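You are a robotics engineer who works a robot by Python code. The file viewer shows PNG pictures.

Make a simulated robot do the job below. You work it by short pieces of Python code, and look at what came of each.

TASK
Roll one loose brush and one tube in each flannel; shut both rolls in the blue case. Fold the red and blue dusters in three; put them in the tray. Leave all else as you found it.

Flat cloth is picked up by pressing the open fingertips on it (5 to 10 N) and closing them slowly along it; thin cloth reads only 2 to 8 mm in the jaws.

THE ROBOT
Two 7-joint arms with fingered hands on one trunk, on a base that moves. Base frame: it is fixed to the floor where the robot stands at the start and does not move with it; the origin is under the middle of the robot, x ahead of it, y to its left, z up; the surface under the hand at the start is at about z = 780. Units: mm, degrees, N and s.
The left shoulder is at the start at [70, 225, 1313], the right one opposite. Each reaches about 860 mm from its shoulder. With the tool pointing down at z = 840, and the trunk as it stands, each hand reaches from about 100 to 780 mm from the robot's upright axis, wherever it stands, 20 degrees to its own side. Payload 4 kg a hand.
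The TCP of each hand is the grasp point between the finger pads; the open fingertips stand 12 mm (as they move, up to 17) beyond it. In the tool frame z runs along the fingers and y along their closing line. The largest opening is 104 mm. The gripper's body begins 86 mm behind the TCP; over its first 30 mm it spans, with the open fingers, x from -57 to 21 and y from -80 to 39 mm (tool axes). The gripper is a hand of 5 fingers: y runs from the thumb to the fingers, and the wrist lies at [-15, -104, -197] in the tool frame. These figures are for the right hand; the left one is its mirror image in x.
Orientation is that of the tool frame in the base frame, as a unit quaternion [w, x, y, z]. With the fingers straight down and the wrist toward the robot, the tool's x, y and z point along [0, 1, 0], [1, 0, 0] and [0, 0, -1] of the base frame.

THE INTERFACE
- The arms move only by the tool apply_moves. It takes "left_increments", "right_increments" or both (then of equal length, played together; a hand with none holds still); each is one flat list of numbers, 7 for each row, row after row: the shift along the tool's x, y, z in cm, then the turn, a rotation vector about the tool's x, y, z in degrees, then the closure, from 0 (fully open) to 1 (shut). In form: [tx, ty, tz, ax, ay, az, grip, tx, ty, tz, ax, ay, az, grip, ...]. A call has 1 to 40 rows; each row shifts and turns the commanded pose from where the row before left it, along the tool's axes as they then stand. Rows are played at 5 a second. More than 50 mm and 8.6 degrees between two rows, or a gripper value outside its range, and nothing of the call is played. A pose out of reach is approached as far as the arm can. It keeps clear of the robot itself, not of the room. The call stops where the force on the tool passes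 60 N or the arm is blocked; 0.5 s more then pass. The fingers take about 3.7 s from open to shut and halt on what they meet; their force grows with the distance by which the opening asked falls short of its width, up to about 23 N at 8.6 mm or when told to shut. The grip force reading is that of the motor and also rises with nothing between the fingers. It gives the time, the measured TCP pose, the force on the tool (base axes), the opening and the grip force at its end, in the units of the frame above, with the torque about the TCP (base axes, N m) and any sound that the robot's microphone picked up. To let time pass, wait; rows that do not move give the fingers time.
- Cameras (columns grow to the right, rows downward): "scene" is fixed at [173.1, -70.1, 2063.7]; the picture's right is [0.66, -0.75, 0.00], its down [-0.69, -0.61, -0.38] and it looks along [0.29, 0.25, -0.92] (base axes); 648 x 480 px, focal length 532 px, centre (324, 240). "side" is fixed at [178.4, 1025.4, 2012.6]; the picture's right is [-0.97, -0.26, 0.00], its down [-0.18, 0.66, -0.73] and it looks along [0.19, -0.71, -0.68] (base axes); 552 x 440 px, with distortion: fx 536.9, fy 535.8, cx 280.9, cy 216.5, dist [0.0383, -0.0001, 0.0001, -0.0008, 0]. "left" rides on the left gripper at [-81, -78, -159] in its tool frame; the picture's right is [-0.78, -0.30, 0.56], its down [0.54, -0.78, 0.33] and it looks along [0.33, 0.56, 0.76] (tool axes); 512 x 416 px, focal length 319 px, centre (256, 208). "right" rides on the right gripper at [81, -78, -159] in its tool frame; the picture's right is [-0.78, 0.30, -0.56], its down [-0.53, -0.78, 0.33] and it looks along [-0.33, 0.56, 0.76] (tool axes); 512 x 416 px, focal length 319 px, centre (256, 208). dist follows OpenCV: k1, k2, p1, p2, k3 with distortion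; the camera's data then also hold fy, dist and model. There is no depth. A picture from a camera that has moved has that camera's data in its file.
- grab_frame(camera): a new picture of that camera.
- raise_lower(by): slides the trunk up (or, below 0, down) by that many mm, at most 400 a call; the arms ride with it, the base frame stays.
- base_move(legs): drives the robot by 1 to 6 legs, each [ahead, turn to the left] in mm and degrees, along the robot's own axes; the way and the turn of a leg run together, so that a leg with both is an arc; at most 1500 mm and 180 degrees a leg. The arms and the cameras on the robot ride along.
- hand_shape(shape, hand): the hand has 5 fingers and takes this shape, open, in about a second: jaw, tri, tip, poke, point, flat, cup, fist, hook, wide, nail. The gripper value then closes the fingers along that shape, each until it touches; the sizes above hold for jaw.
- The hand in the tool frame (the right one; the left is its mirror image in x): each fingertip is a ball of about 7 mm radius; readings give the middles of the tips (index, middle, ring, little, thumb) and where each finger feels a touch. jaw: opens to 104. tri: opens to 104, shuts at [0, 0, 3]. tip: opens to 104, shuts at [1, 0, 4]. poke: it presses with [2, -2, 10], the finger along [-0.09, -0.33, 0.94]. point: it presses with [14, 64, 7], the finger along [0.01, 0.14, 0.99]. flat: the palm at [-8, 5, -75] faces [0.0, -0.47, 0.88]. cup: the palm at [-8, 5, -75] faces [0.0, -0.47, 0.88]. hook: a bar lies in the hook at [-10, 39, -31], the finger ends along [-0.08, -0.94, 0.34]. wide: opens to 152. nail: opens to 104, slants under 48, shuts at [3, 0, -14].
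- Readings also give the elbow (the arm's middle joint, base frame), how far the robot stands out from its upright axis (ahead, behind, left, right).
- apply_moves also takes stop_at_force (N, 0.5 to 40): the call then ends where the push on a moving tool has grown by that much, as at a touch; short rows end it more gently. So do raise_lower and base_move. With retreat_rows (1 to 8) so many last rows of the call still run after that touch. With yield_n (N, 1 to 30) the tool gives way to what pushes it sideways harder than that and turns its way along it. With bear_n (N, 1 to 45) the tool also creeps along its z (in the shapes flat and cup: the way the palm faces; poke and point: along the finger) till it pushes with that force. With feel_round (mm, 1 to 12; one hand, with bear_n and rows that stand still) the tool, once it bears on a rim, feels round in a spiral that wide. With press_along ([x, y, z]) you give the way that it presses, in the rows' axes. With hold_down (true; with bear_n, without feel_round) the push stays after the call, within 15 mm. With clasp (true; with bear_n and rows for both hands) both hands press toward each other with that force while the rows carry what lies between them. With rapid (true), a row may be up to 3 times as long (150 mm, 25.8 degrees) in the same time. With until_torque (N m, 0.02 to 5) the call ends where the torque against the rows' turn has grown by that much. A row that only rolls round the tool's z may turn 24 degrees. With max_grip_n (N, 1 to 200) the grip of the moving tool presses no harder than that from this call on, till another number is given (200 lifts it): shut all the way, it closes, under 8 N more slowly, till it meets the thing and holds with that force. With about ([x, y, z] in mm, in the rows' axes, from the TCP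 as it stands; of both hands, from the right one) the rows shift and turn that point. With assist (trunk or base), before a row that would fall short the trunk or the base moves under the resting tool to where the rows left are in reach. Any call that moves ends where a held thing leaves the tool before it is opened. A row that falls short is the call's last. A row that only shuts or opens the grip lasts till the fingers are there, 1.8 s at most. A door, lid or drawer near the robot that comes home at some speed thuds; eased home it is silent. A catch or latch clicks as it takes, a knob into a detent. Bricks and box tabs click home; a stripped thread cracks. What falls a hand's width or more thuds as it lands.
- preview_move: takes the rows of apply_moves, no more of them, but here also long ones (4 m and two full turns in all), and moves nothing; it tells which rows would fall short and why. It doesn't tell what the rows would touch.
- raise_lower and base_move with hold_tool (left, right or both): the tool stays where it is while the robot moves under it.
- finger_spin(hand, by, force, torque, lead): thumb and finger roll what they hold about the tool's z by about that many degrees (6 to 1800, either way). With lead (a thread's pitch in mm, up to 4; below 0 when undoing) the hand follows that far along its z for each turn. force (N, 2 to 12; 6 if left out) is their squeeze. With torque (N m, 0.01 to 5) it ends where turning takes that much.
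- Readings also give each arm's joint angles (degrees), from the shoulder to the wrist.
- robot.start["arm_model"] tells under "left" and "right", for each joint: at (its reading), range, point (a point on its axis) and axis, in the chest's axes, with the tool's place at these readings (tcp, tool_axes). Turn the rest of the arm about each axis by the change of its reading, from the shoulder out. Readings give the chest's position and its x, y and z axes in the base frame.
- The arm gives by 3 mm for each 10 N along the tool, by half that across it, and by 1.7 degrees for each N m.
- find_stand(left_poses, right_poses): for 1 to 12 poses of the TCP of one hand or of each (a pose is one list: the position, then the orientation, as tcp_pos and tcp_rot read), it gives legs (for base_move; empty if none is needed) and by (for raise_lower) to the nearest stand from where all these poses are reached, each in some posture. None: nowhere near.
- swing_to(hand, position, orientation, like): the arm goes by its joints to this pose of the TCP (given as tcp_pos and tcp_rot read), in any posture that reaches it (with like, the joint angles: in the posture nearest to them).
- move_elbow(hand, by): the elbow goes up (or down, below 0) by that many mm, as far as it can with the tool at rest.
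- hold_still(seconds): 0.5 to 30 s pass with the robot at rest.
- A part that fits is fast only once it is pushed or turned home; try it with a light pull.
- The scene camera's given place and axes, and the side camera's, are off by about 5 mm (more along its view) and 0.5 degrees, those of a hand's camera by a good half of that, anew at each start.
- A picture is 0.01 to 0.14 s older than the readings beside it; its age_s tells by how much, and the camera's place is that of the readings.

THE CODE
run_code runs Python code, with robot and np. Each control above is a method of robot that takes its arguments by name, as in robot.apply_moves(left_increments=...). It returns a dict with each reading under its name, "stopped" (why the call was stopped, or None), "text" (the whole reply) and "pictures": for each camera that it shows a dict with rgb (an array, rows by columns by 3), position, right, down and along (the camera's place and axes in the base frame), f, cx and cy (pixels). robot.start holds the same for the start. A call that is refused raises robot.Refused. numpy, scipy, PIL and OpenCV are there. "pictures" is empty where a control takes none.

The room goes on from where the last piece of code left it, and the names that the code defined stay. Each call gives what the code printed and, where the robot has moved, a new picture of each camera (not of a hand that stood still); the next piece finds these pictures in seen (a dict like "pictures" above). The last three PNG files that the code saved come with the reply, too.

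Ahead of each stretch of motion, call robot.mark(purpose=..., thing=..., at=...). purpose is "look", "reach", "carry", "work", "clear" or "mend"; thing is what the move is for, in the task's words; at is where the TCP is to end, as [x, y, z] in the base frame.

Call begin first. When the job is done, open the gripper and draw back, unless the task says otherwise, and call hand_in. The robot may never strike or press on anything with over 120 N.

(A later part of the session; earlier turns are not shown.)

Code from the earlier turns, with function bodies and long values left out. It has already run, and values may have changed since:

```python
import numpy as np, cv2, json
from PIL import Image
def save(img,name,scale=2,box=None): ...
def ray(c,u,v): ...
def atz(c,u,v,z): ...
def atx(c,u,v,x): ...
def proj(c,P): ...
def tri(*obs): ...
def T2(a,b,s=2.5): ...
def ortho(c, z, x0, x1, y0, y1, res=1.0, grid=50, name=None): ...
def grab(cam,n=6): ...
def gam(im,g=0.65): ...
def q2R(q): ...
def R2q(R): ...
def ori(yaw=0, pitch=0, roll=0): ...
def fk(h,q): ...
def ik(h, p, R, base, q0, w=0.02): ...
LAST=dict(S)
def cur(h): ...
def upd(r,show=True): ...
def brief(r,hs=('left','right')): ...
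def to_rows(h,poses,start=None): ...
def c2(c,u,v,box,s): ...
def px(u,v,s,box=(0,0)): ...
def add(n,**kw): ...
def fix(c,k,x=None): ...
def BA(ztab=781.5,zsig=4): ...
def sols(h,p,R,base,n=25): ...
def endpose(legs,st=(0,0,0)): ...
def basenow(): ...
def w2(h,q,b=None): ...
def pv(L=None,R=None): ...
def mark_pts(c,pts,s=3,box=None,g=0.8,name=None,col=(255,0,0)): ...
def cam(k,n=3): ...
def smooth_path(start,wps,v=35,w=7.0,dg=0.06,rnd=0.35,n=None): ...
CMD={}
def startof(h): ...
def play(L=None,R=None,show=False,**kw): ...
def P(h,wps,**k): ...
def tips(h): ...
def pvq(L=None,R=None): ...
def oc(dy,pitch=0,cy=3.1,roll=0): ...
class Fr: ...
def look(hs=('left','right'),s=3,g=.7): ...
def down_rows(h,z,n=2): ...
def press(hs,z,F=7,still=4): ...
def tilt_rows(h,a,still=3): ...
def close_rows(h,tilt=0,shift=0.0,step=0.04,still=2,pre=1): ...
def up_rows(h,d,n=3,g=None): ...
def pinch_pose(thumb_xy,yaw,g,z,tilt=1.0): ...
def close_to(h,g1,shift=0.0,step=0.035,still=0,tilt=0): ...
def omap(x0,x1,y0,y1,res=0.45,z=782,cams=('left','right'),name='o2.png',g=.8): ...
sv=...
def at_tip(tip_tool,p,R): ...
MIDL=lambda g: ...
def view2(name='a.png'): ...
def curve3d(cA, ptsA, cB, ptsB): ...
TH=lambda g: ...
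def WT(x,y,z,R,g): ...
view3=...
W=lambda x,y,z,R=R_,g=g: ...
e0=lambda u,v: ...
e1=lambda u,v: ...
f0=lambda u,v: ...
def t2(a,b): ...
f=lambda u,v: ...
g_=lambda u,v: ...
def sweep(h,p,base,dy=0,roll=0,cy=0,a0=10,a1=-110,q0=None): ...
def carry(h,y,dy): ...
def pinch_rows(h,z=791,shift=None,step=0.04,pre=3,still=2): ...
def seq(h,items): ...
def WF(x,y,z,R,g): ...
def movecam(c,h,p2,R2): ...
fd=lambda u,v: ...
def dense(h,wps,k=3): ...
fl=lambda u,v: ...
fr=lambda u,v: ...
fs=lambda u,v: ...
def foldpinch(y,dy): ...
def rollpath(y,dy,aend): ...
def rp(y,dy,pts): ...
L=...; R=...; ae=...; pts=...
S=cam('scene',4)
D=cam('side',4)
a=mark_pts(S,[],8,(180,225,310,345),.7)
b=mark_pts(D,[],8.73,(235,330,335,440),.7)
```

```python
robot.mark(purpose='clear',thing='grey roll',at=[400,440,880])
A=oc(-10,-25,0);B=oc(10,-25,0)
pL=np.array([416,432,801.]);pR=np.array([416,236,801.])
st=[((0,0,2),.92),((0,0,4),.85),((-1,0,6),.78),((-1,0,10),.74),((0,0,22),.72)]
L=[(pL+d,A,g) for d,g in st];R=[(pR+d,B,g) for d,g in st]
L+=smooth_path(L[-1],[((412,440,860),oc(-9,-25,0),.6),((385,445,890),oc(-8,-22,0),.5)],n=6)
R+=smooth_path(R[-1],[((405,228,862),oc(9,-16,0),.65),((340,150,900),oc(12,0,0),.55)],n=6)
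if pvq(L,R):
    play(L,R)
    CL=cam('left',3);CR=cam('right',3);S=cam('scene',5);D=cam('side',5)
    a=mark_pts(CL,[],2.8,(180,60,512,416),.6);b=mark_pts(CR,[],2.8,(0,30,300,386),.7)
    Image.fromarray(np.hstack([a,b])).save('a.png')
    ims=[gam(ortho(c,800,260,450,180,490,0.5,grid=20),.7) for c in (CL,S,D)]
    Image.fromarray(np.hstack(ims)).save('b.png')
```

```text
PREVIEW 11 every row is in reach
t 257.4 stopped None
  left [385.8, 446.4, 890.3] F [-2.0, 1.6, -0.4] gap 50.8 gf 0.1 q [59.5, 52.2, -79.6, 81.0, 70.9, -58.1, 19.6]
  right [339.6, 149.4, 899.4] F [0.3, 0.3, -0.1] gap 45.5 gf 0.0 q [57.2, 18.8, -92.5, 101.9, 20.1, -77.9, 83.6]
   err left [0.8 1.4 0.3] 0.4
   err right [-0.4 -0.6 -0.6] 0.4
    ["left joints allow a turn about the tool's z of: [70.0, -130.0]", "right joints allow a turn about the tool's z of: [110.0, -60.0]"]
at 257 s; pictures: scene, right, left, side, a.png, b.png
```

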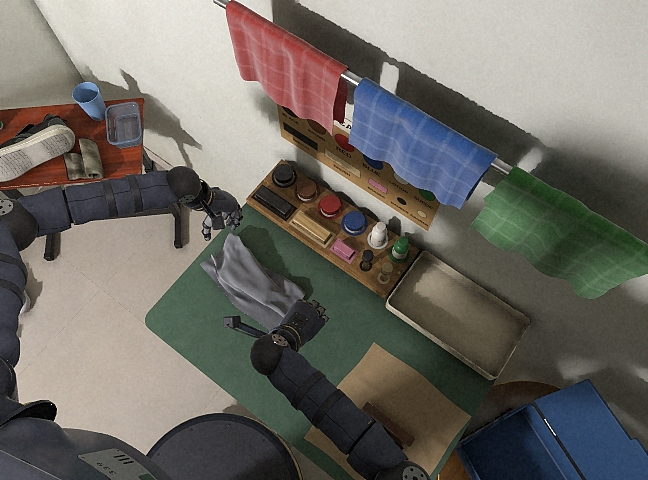

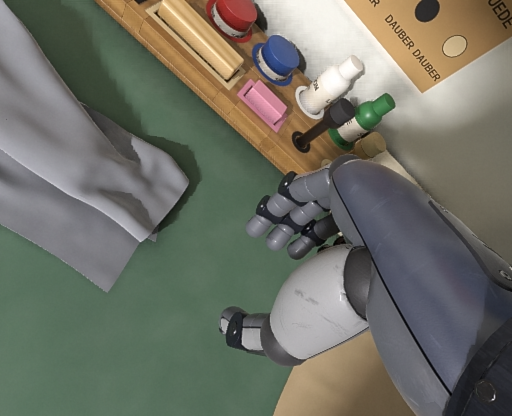

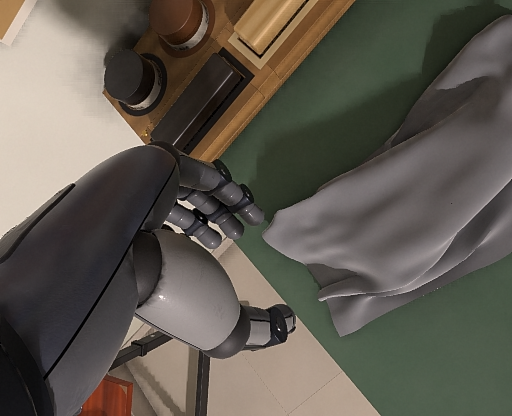

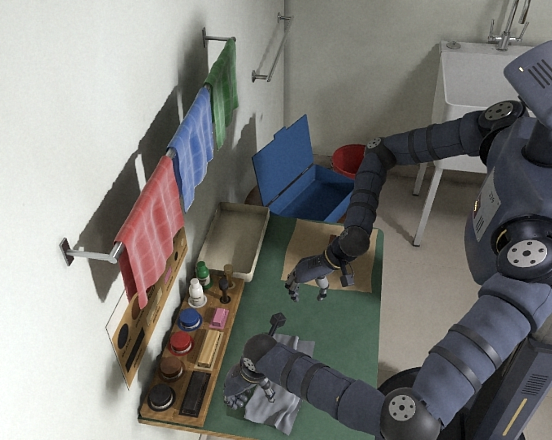

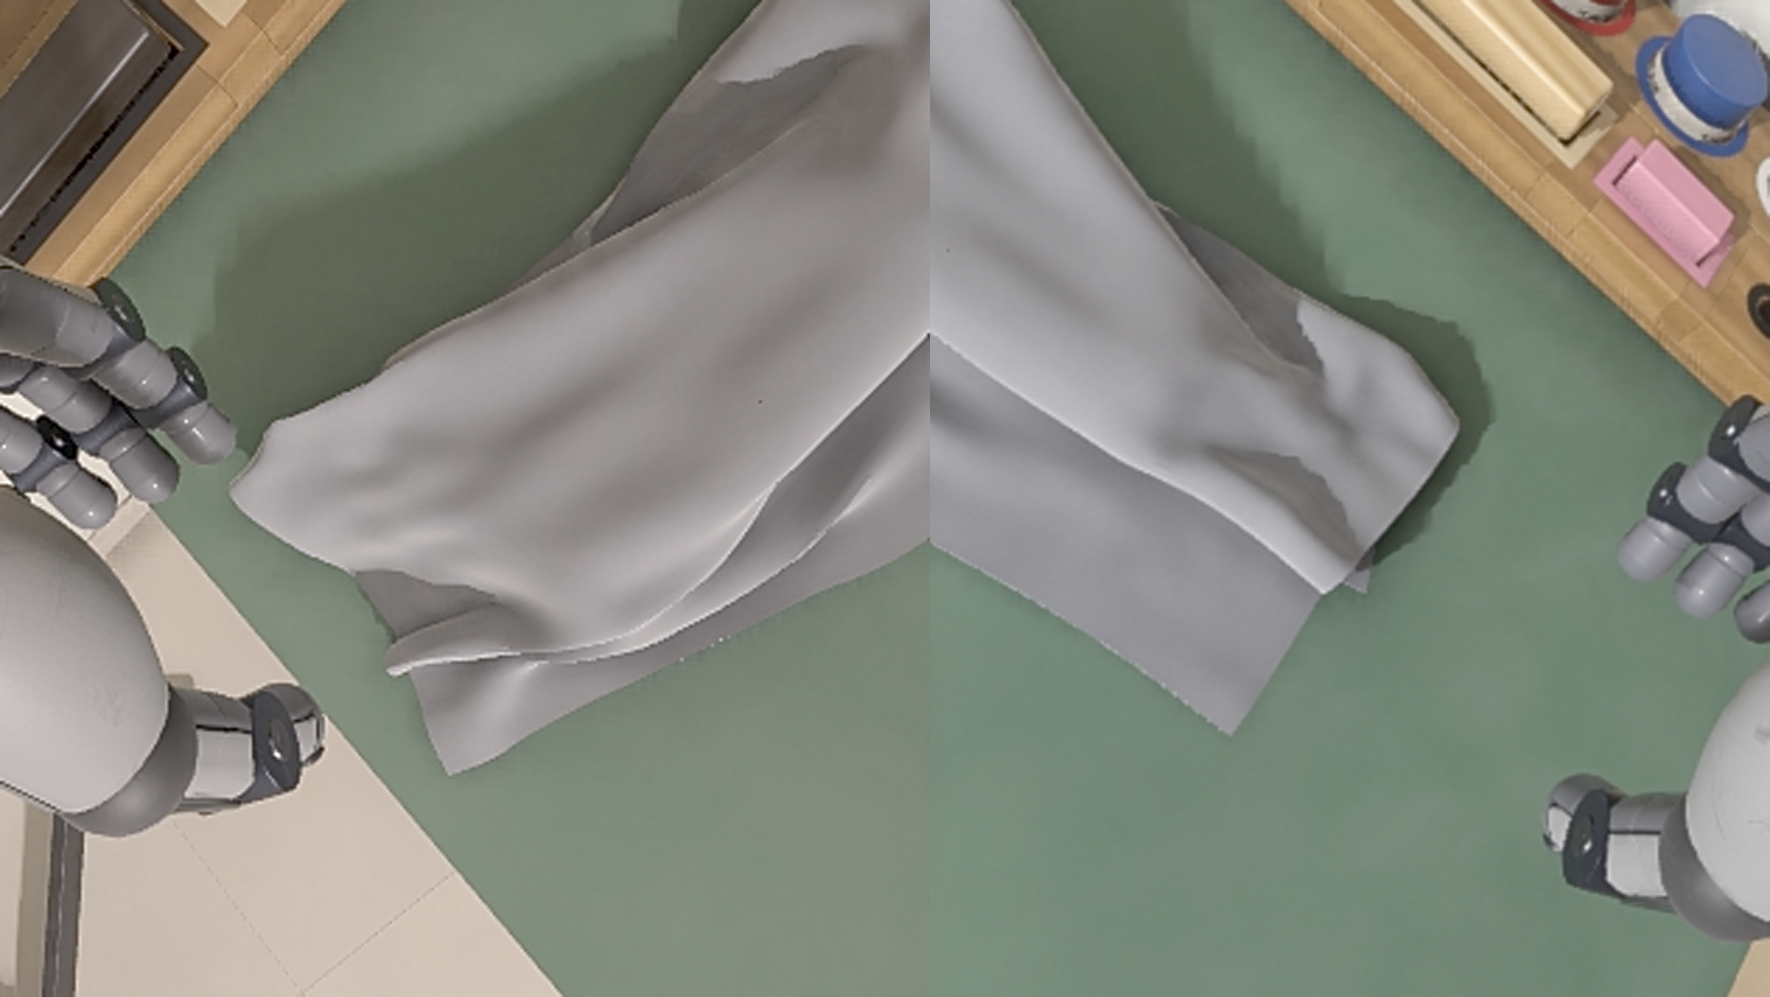

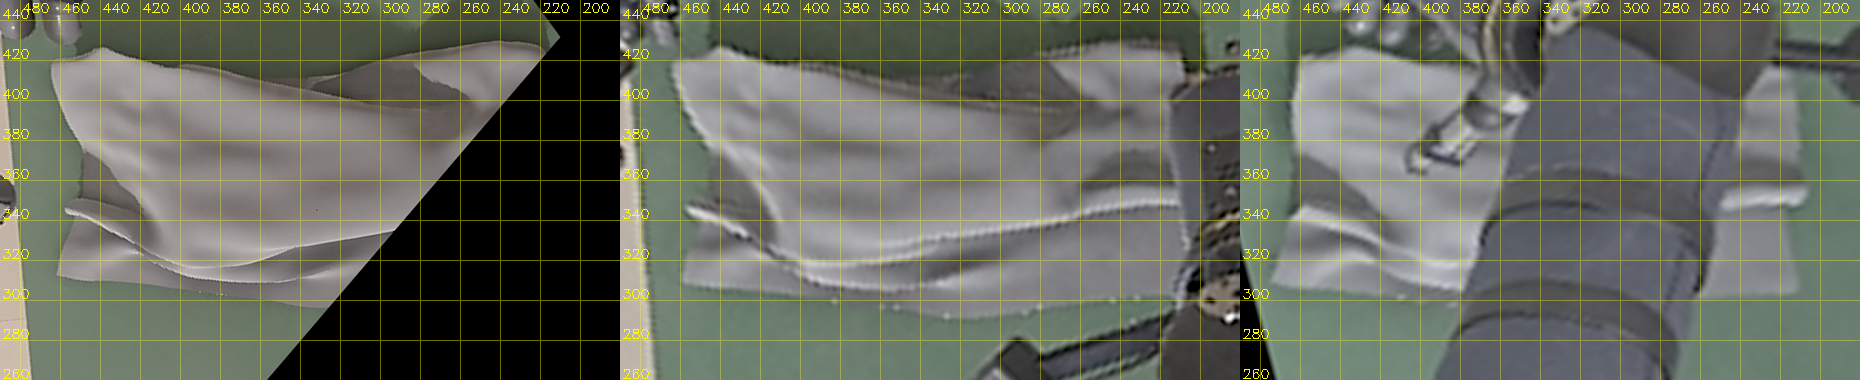

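```python
robot.mark(purpose='mend',thing='slack of the grey roll',at=[398,340,805])
A=oc(-6,-24,0)
L=P('left',[WT(378,345,850,A,.58),WT(375,342,818,A,.58)],n=8)
L+=[WT(377,342,816,A,.63),WT(380,342,814,A,.69),WT(384,342,812,A,.75),WT(387,342,810,A,.81),WT(390,342,808,A,.87),WT(392,342,807,A,.93),WT(393,342,807,A,1)]
L+=[L[-1]]*3
R=P('right',[((275,175,870),oc(20,12,0),.55)],n=8)
if pvq(L+[WT(455,342,807,oc(-6,-10,0),1)],R):
    play(L,R,stop_at_force=12)
    print(LAST['left_fingertips'])
    CL=cam('left',2);CR=cam('right',2)
    a=mark_pts(CL,[],2.8,(180,60,512,416),.6);b=mark_pts(CR,[],2.8,(0,0,300,356),.7)
    Image.fromarray(np.hstack([a,b])).save('a.png')
```

```text
PREVIEW 19 every row is in reach
t 267.5 stopped None
  left [402.3, 342.6, 806.6] F [-1.3, 2.1, 1.2] gap 0.0 gf 23.4 q [55.4, 34.1, -83.3, 68.4, 62.2, -55.3, 30.5]
  right [274.9, 174.1, 869.3] F [0.2, -0.2, 0.6] gap 45.8 gf 0.1 q [51.2, 14.8, -103.8, 106.4, -1.9, -82.4, 89.7]
   err left [0.8 1.4 0.1] 0.3
   err right [-0.1 -0.9 -0.7] 0.2
    ['left_mean force: [-1.42, 2.08, 1.33]', 'right_mean force: [0.2, -0.22, 0.59]', "left joints allow a turn about the tool's z of: [60.0, -90.0]", "right joints allow a turn about the tool's z of: [60.0, -90.0]"]
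[[-8.1, 3.3, 3.8], [12.0, -2.2, 3.3], [27.9, -1.1, 0.8], [42.3, 1.4, -12.3], [1.1, 0.7, 1.7]]
at 268 s; pictures: scene, right, left, side, a.png
```

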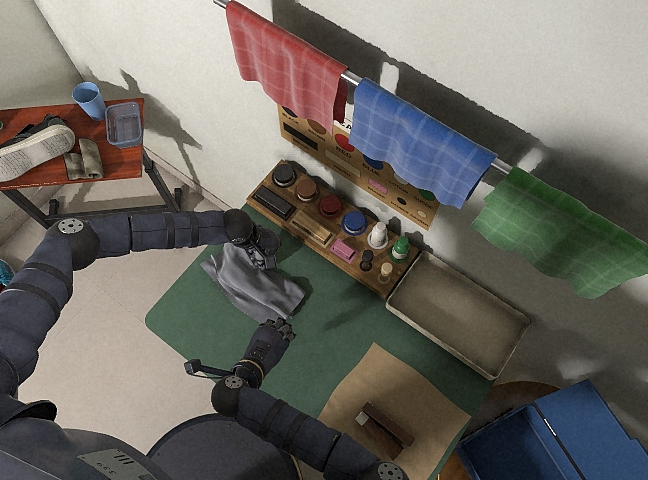

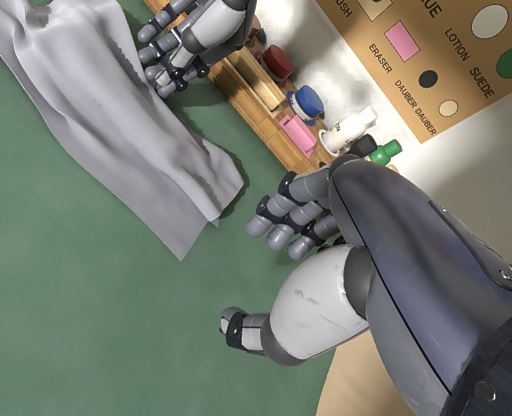

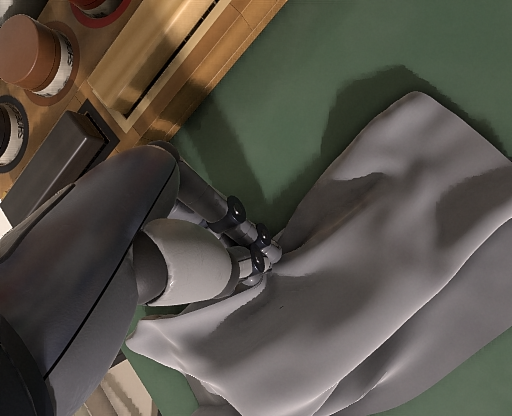

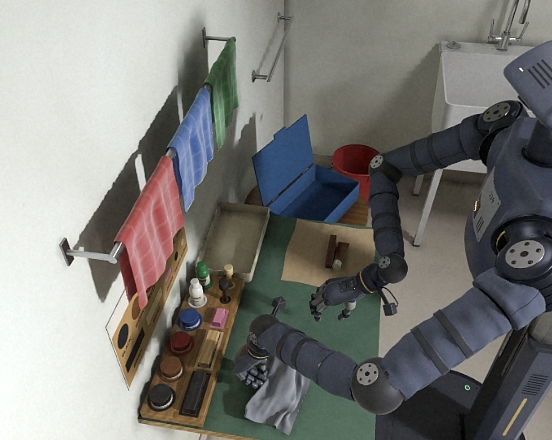

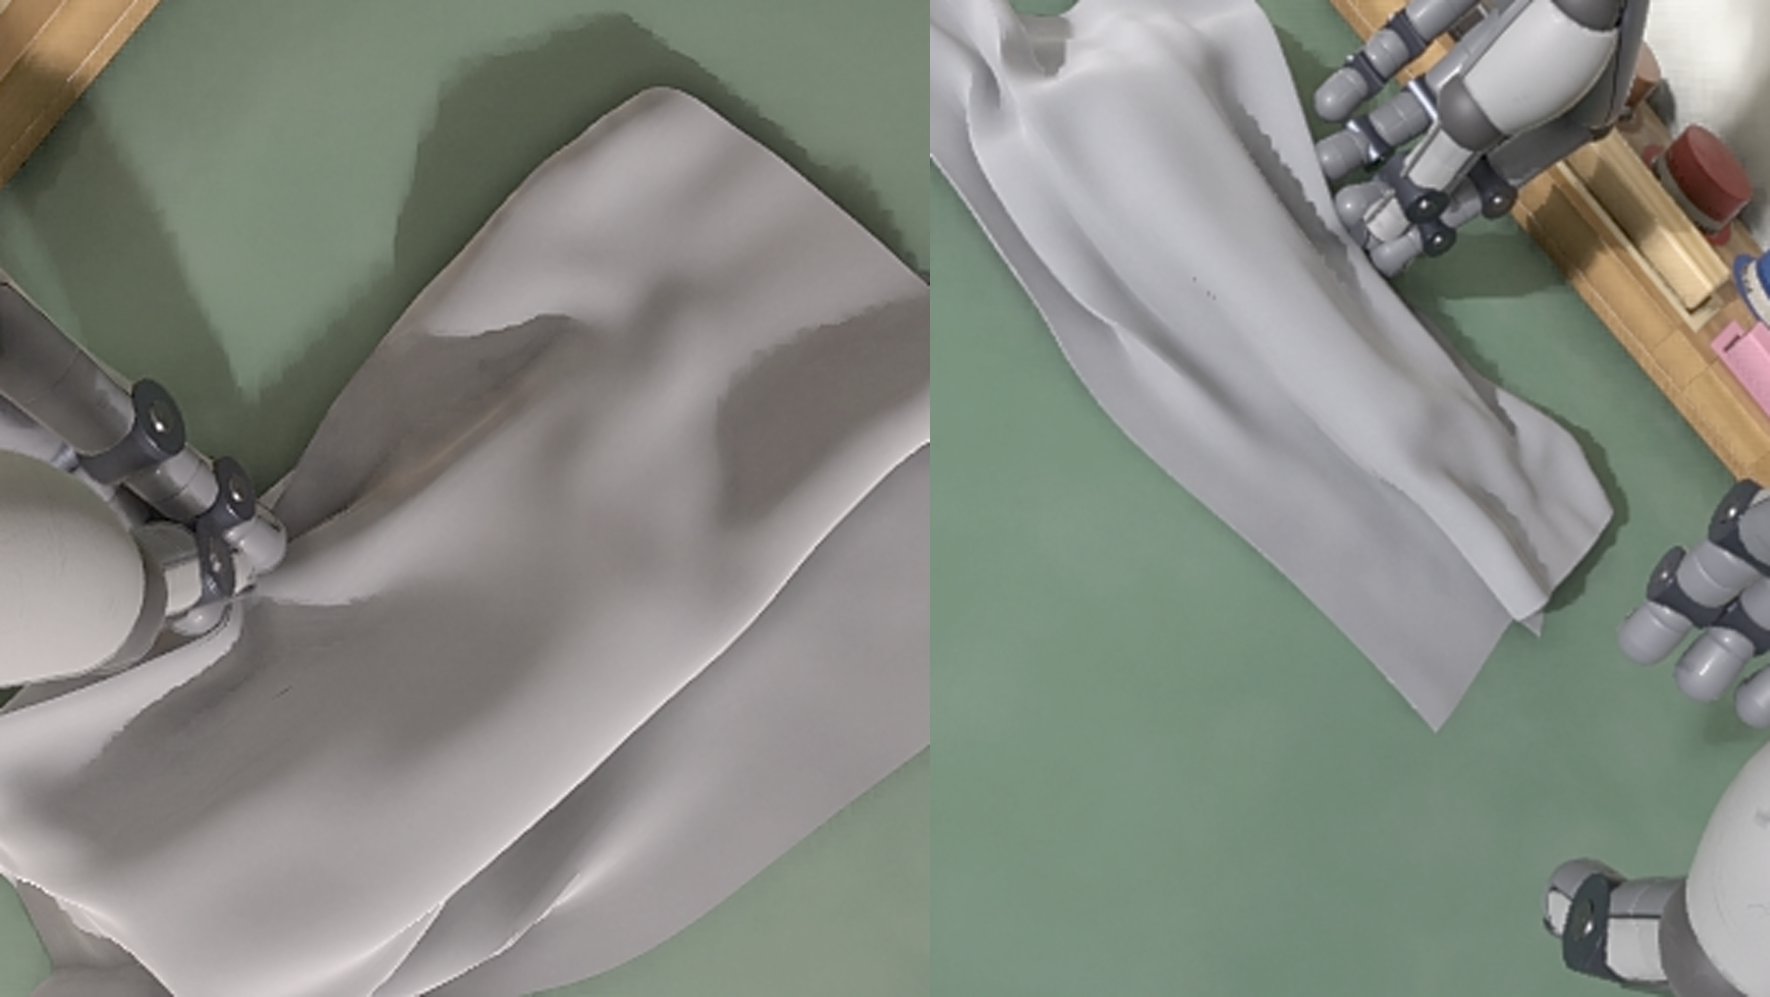

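```python
A=oc(-4,-3,0)
robot.mark(purpose='mend',thing='slack of the grey roll',at=[450,342,792])
play(P('left',[((396,342,806),oc(-5,-12,0),1),((395,342,793),A,1)],n=5))
p=np.array([395,342,792.])
L=[(p,A,1)]*3+[(p+[5*(i+1),0,0],A,1) for i in range(9)]
play(L,bear_n=5)
CL=cam('left',2);CR=cam('right',2);S=cam('scene',4)
a=mark_pts(CL,[],2.8,(180,60,512,416),.6);b=mark_pts(CR,[],2.8,(0,0,300,356),.7)
Image.fromarray(np.hstack([a,b])).save('a.png')
ims=[gam(ortho(c,790,270,470,180,490,0.5,grid=20),.7) for c in (CR,S)]
Image.fromarray(np.hstack(ims)).save('b.png')
```

```text
t 269.6 stopped None
  left [395.9, 343.6, 793.6] F [-0.3, 2.6, 0.3] gap 0.0 gf 22.3 q [45.8, 42.2, -82.3, 84.5, 26.8, -42.4, 58.5]
   err left [0.9 1.6 0.6] 0.3
    ["left joints allow a turn about the tool's z of: [30.0, -130.0]"]
t 272.4 stopped None
  left [441.0, 343.0, 790.3] F [-3.7, 1.7, 5.7] gap 0.0 gf 23.5 q [49.0, 36.2, -82.3, 73.2, 32.6, -39.2, 51.9]
   err left [ 1.   1.  -1.7] 0.5
    ["left joints allow a turn about the tool's z of: [20.0, -100.0]"]
at 272 s; pictures: scene, left, side, a.png, b.png
```

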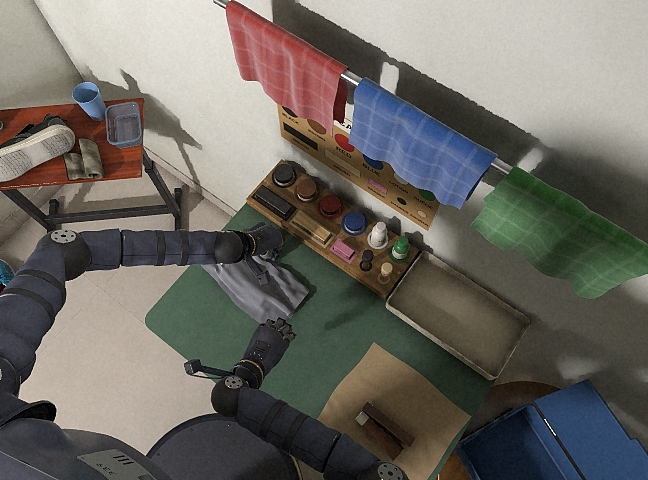

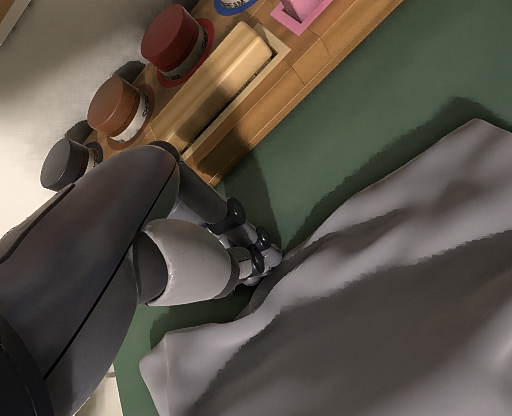

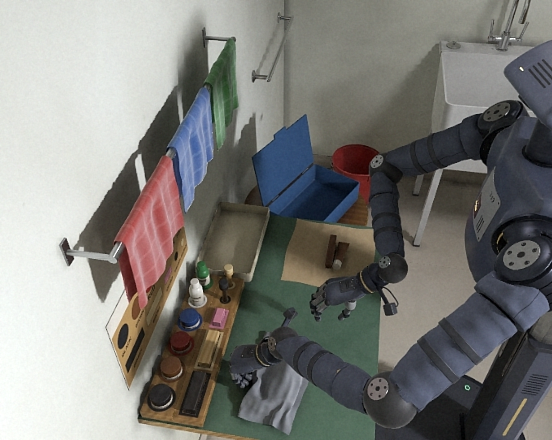

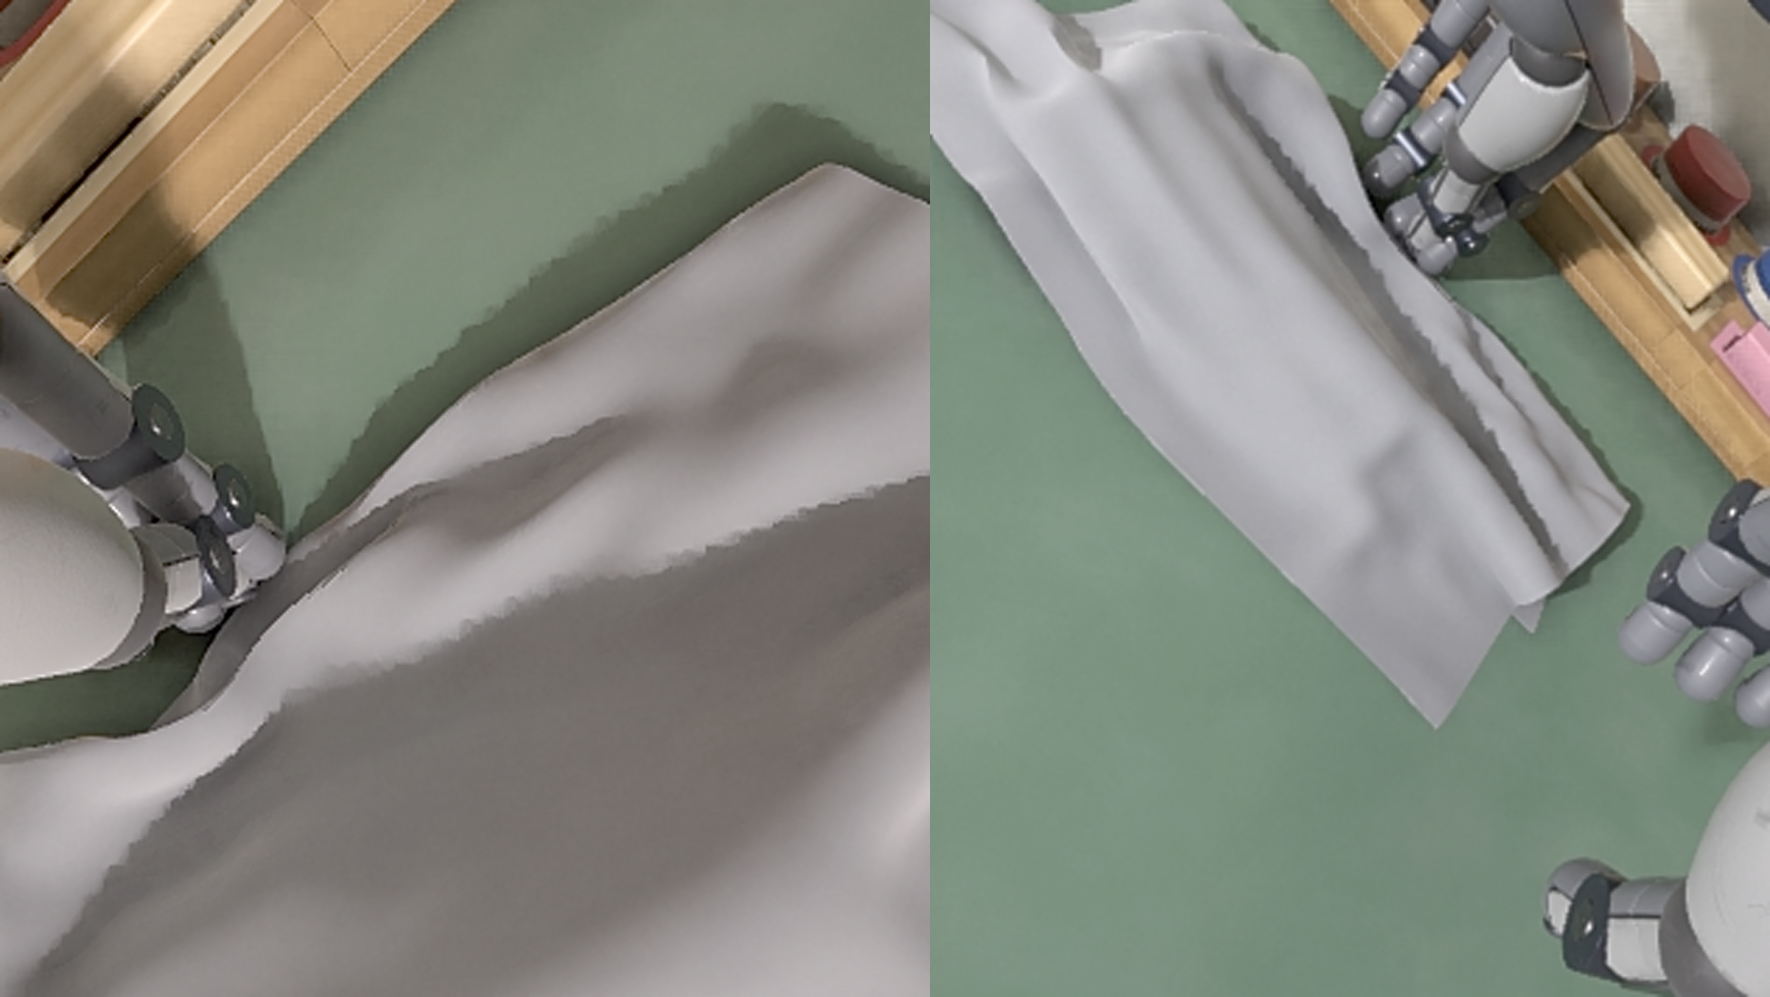

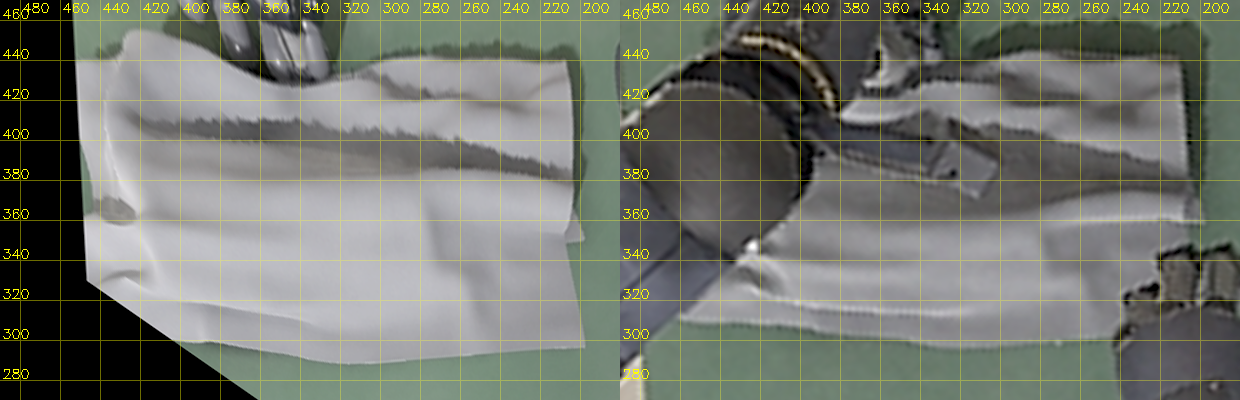

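```python
CMD.pop('left',None)
A=oc(0,0,0)
robot.mark(purpose='reach',thing='brush and tube in the grey flannel',at=[347,336,794])
L=P('left',[((432,342,825),oc(-3,-2,0),.9),((385,338,848),A,.5),((348,336,835),A,.22),((348,336,794.5),A,.22)],n=16)
R=P('right',[((262,150,850),oc(30,22,0),.55)],n=8)
if pvq(L,R):
    play(L,R)
    p=np.array([348,336,794.5])
    play([(p,A,g) for g in (.28,.34,.40,.46,.52,.58,.64,.7,.76,.8,.8,.8)],max_grip_n=8)
    print(LAST['left_fingertips'],LAST['text'].split('left_touch')[1][:120] if 'left_touch' in LAST['text'] else '')
    CL=cam('left',2);CR=cam('right',2)
    a=mark_pts(CL,[],2.8,(180,60,512,416),.6);b=mark_pts(CR,[],3.9,(0,0,256,256),.7)
    Image.fromarray(np.hstack([a,b[:a.shape[0]]])).save('a.png')
```

```text
PREVIEW 16 every row is in reach
t 276.1 stopped None
  left [348.0, 336.0, 792.4] F [-0.6, 2.4, 0.7] gap 79.8 gf 0.0 q [37.4, 46.2, -79.0, 95.6, 11.8, -48.0, 71.6]
  right [261.4, 149.3, 849.2] F [-1.2, 0.7, 0.1] gap 45.8 gf 0.1 q [50.7, 18.5, -113.6, 108.0, -16.9, -79.6, 90.2]
   err left [ 0.   0.  -2.1] 0.2
   err right [-0.6 -0.7 -0.8] 0.5
    ["left joints allow a turn about the tool's z of: [40.0, -170.0]", "right joints allow a turn about the tool's z of: [90.0, -90.0]"]
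t 279.2 stopped None
  left [348.3, 336.2, 793.2] F [0.7, 2.2, 2.5] gap 38.6 gf 7.7 q [37.5, 46.3, -79.0, 95.7, 11.9, -48.1, 71.5]
   err left [ 0.3  0.2 -1.3] 0.2
    ['left_mean force: [0.15, 2.43, 1.48]', 'left_touch: [[-6.0, 20.5, 3.7], -, -, -, [0.0, -21.0, 4.5]]', 'right_mean force: [-1.12, 0.83, -0.03]', "left joints allow a turn about the tool's z of: [40.0, -170.0]"]
[[-6.1, 26.4, 4.3], [11.1, 26.2, 3.1], [28.0, 26.4, 0.1], [43.1, 24.6, -12.1], [-0.9, -27.2, 2.7]] : [[-6.0, 20.5, 3.7], -, -, -, [0.0, -21.0, 4.5]]
left_joint angles: [37.5, 46.3, -79.0, 95.7, 11.9, -48.1, 71.5]
left_e
at 279 s; pictures: scene, right, left, side, a.png
```

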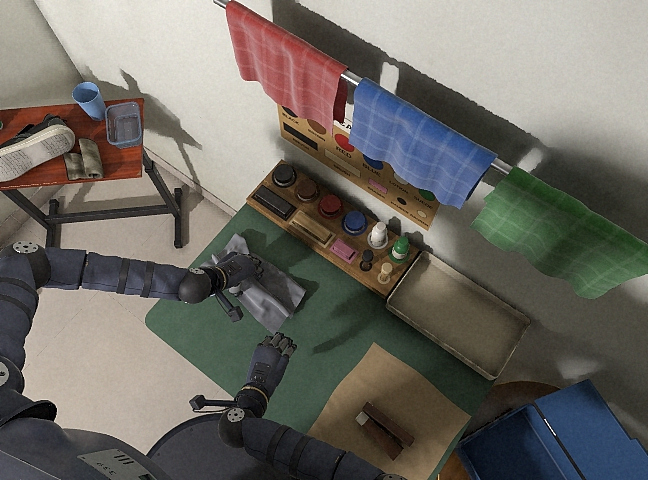

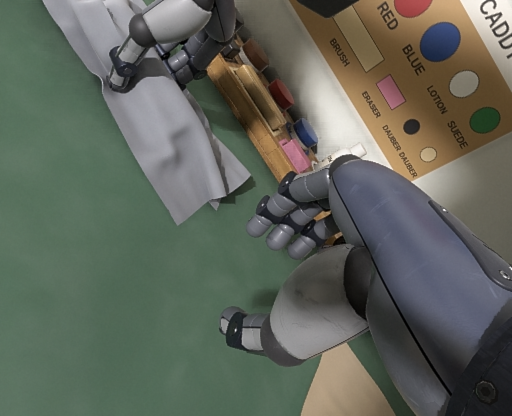

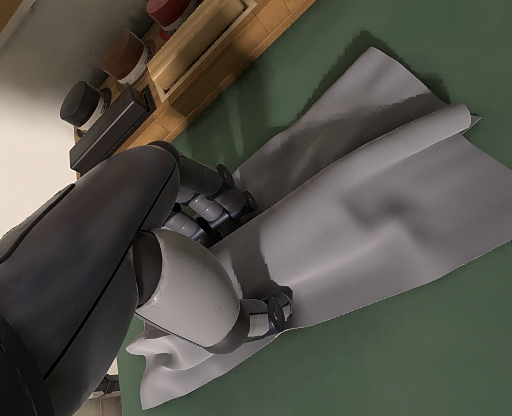

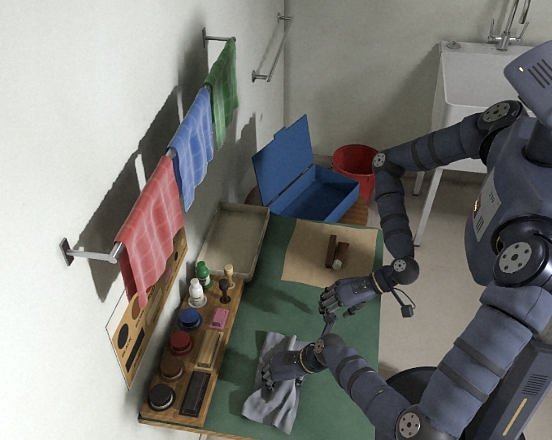

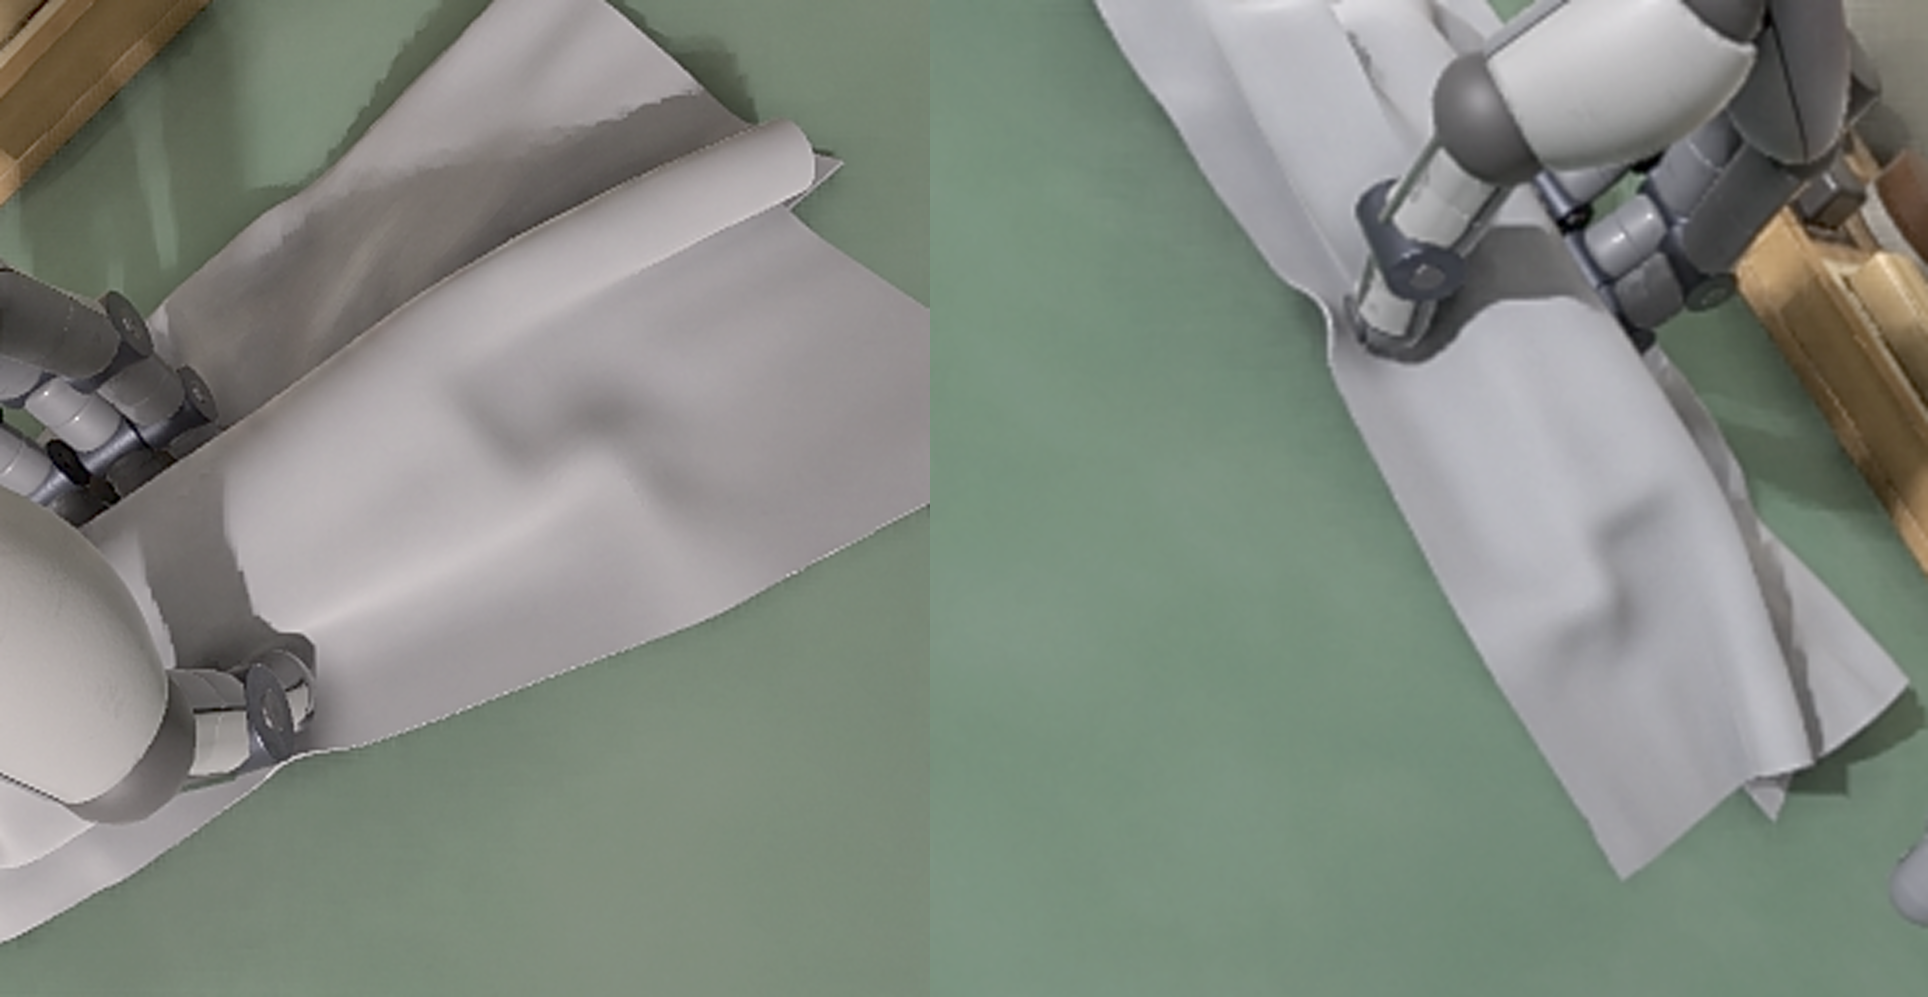

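```python
robot.mark(purpose='work',thing='lift the brush and tube in the grey flannel',at=[348,336,832])
p=np.array([348,336,794.5])
play([(p+[0,0,z],A,.8) for z in (3,8,15,23,31,37,39,39)])
CL=cam('left',2);CR=cam('right',2)
a=mark_pts(CL,[],2.8,(180,60,512,416),.6);b=mark_pts(CR,[],3.9,(0,0,256,256),.7)
Image.fromarray(np.hstack([a,b[:a.shape[0]]])).save('a.png')
sv((235,320,345,440),8,'b.png')
```

```text
t 281.0 stopped None
  left [348.0, 336.5, 831.7] F [-0.1, 1.1, -1.9] gap 34.8 gf 7.8 q [40.7, 49.2, -79.0, 102.1, 15.6, -52.6, 70.8]
   err left [ 0.   0.5 -1.8] 0.4
    ['left_touch: [[-6.0, 19.3, 3.3], [10.9, 18.7, 1.6], -, -, [0.5, -20.0, 2.6]]', "left joints allow a turn about the tool's z of: [40.0, -140.0]"]
at 281 s; pictures: scene, left, side, a.png, b.png
```

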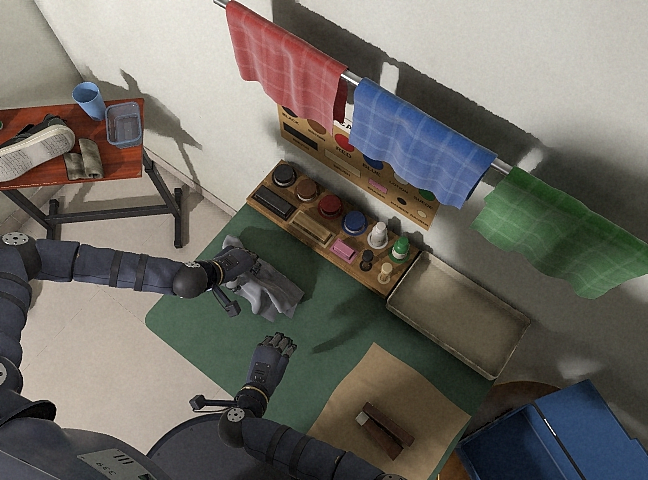

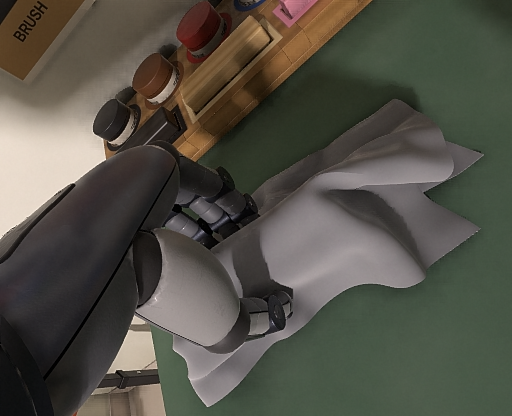

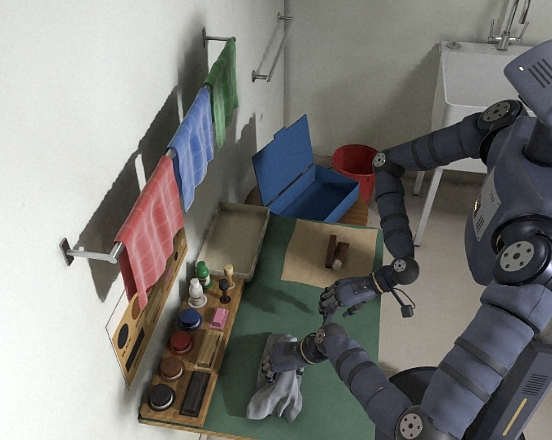

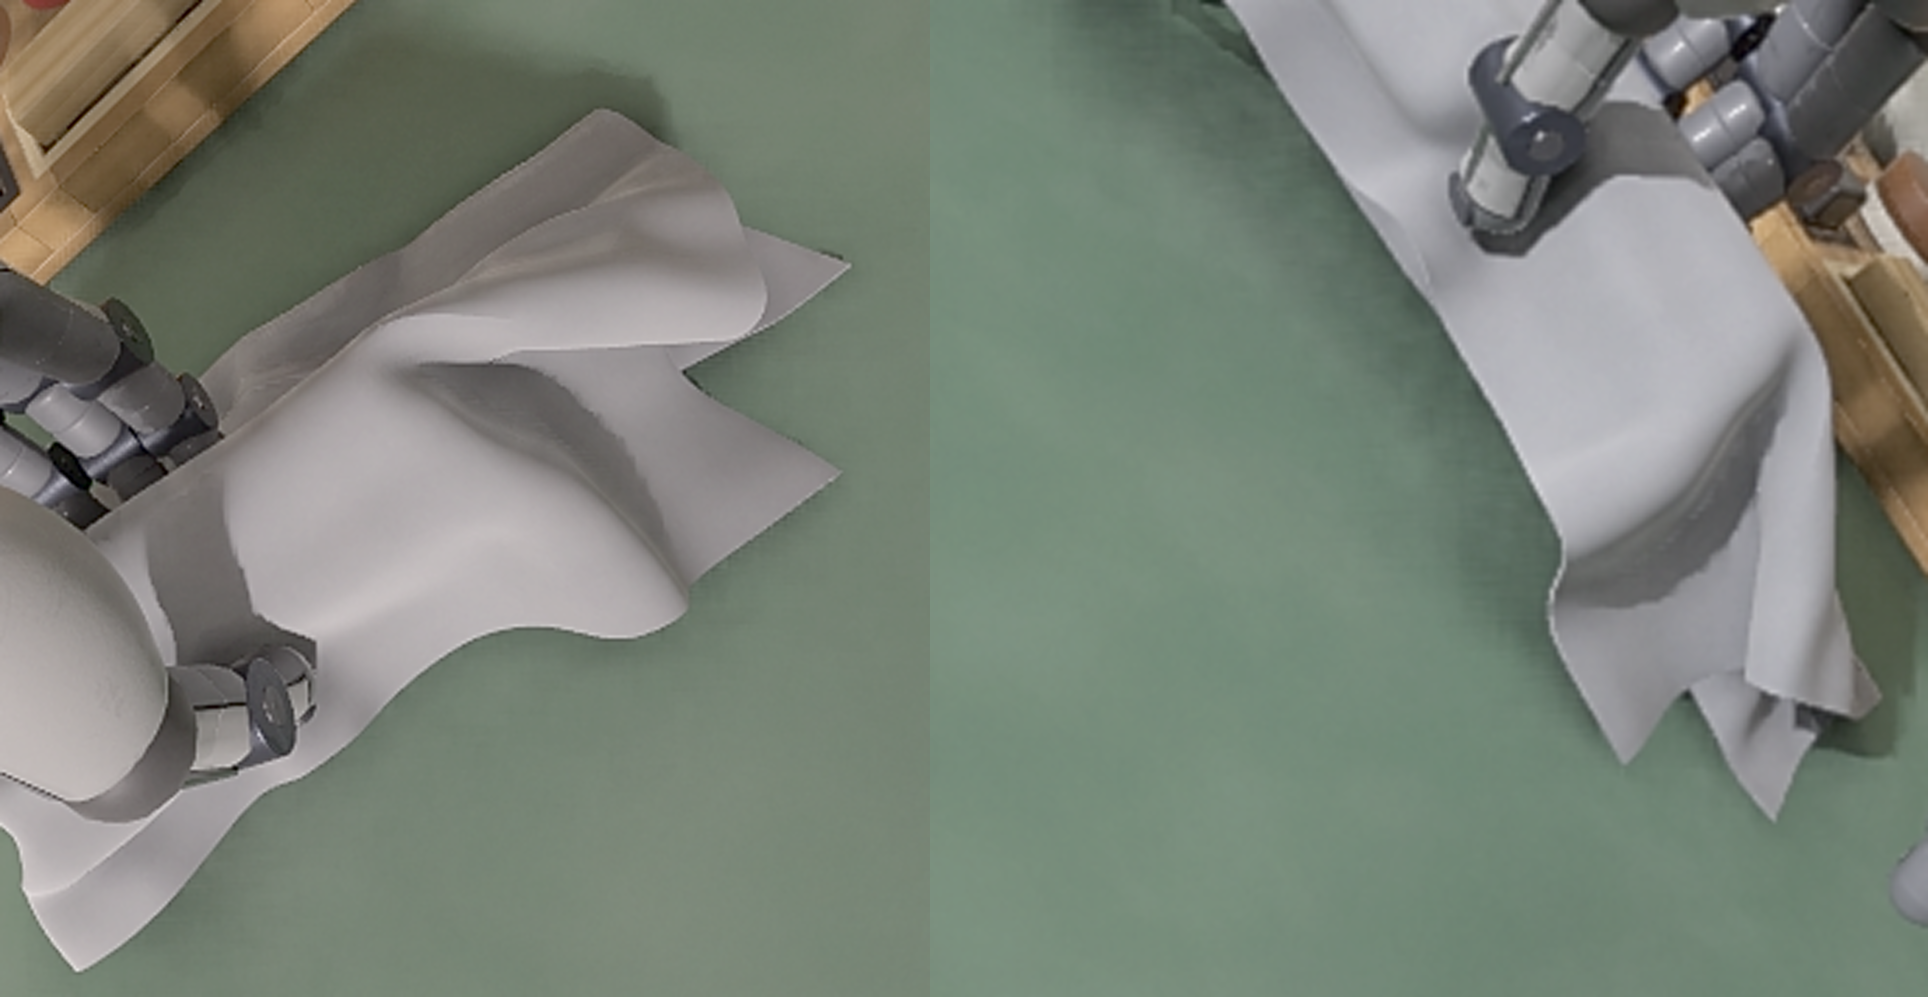

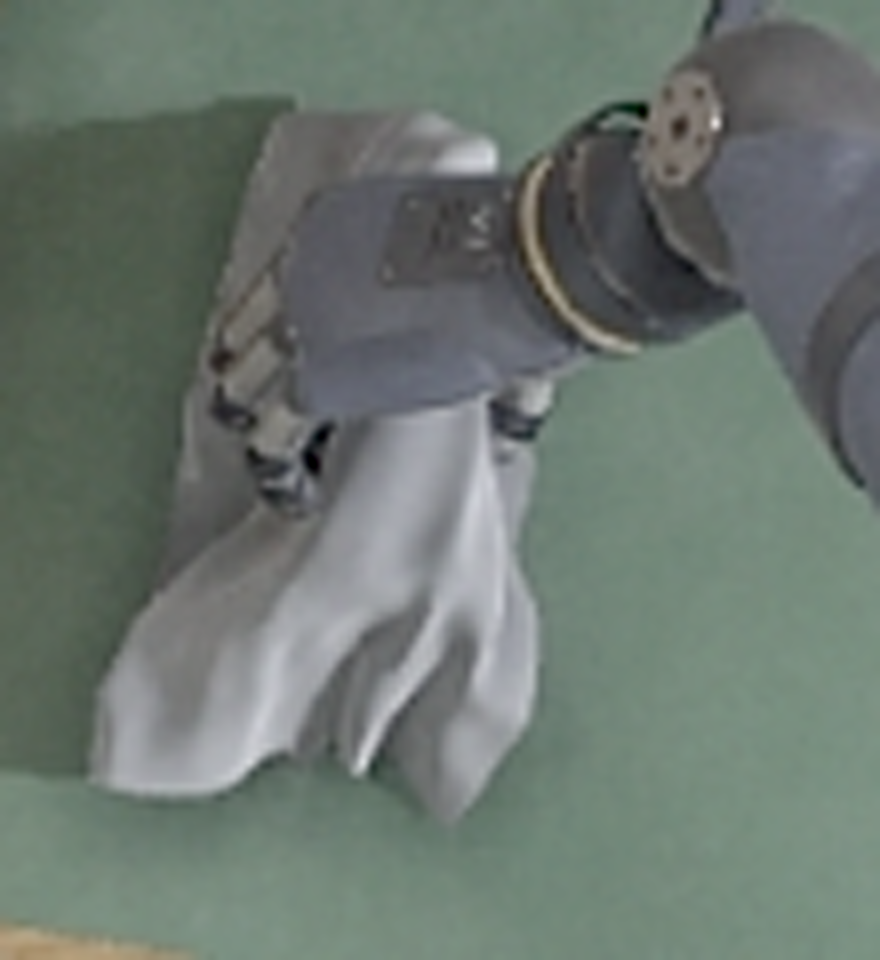

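```python
import inspect
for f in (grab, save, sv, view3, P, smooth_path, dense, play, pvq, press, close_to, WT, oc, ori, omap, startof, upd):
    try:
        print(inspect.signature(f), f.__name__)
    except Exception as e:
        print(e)
view3()
```

```text
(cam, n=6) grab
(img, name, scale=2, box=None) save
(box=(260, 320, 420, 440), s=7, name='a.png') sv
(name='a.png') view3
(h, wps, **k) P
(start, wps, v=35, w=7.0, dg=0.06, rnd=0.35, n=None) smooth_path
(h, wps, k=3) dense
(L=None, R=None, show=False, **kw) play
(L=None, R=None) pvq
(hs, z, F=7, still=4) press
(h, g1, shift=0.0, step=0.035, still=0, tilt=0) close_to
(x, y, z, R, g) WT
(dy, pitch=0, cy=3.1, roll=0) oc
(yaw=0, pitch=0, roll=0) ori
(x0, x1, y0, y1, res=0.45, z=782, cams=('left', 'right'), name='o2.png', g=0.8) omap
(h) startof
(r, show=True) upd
at 281 s; pictures: a.png
```

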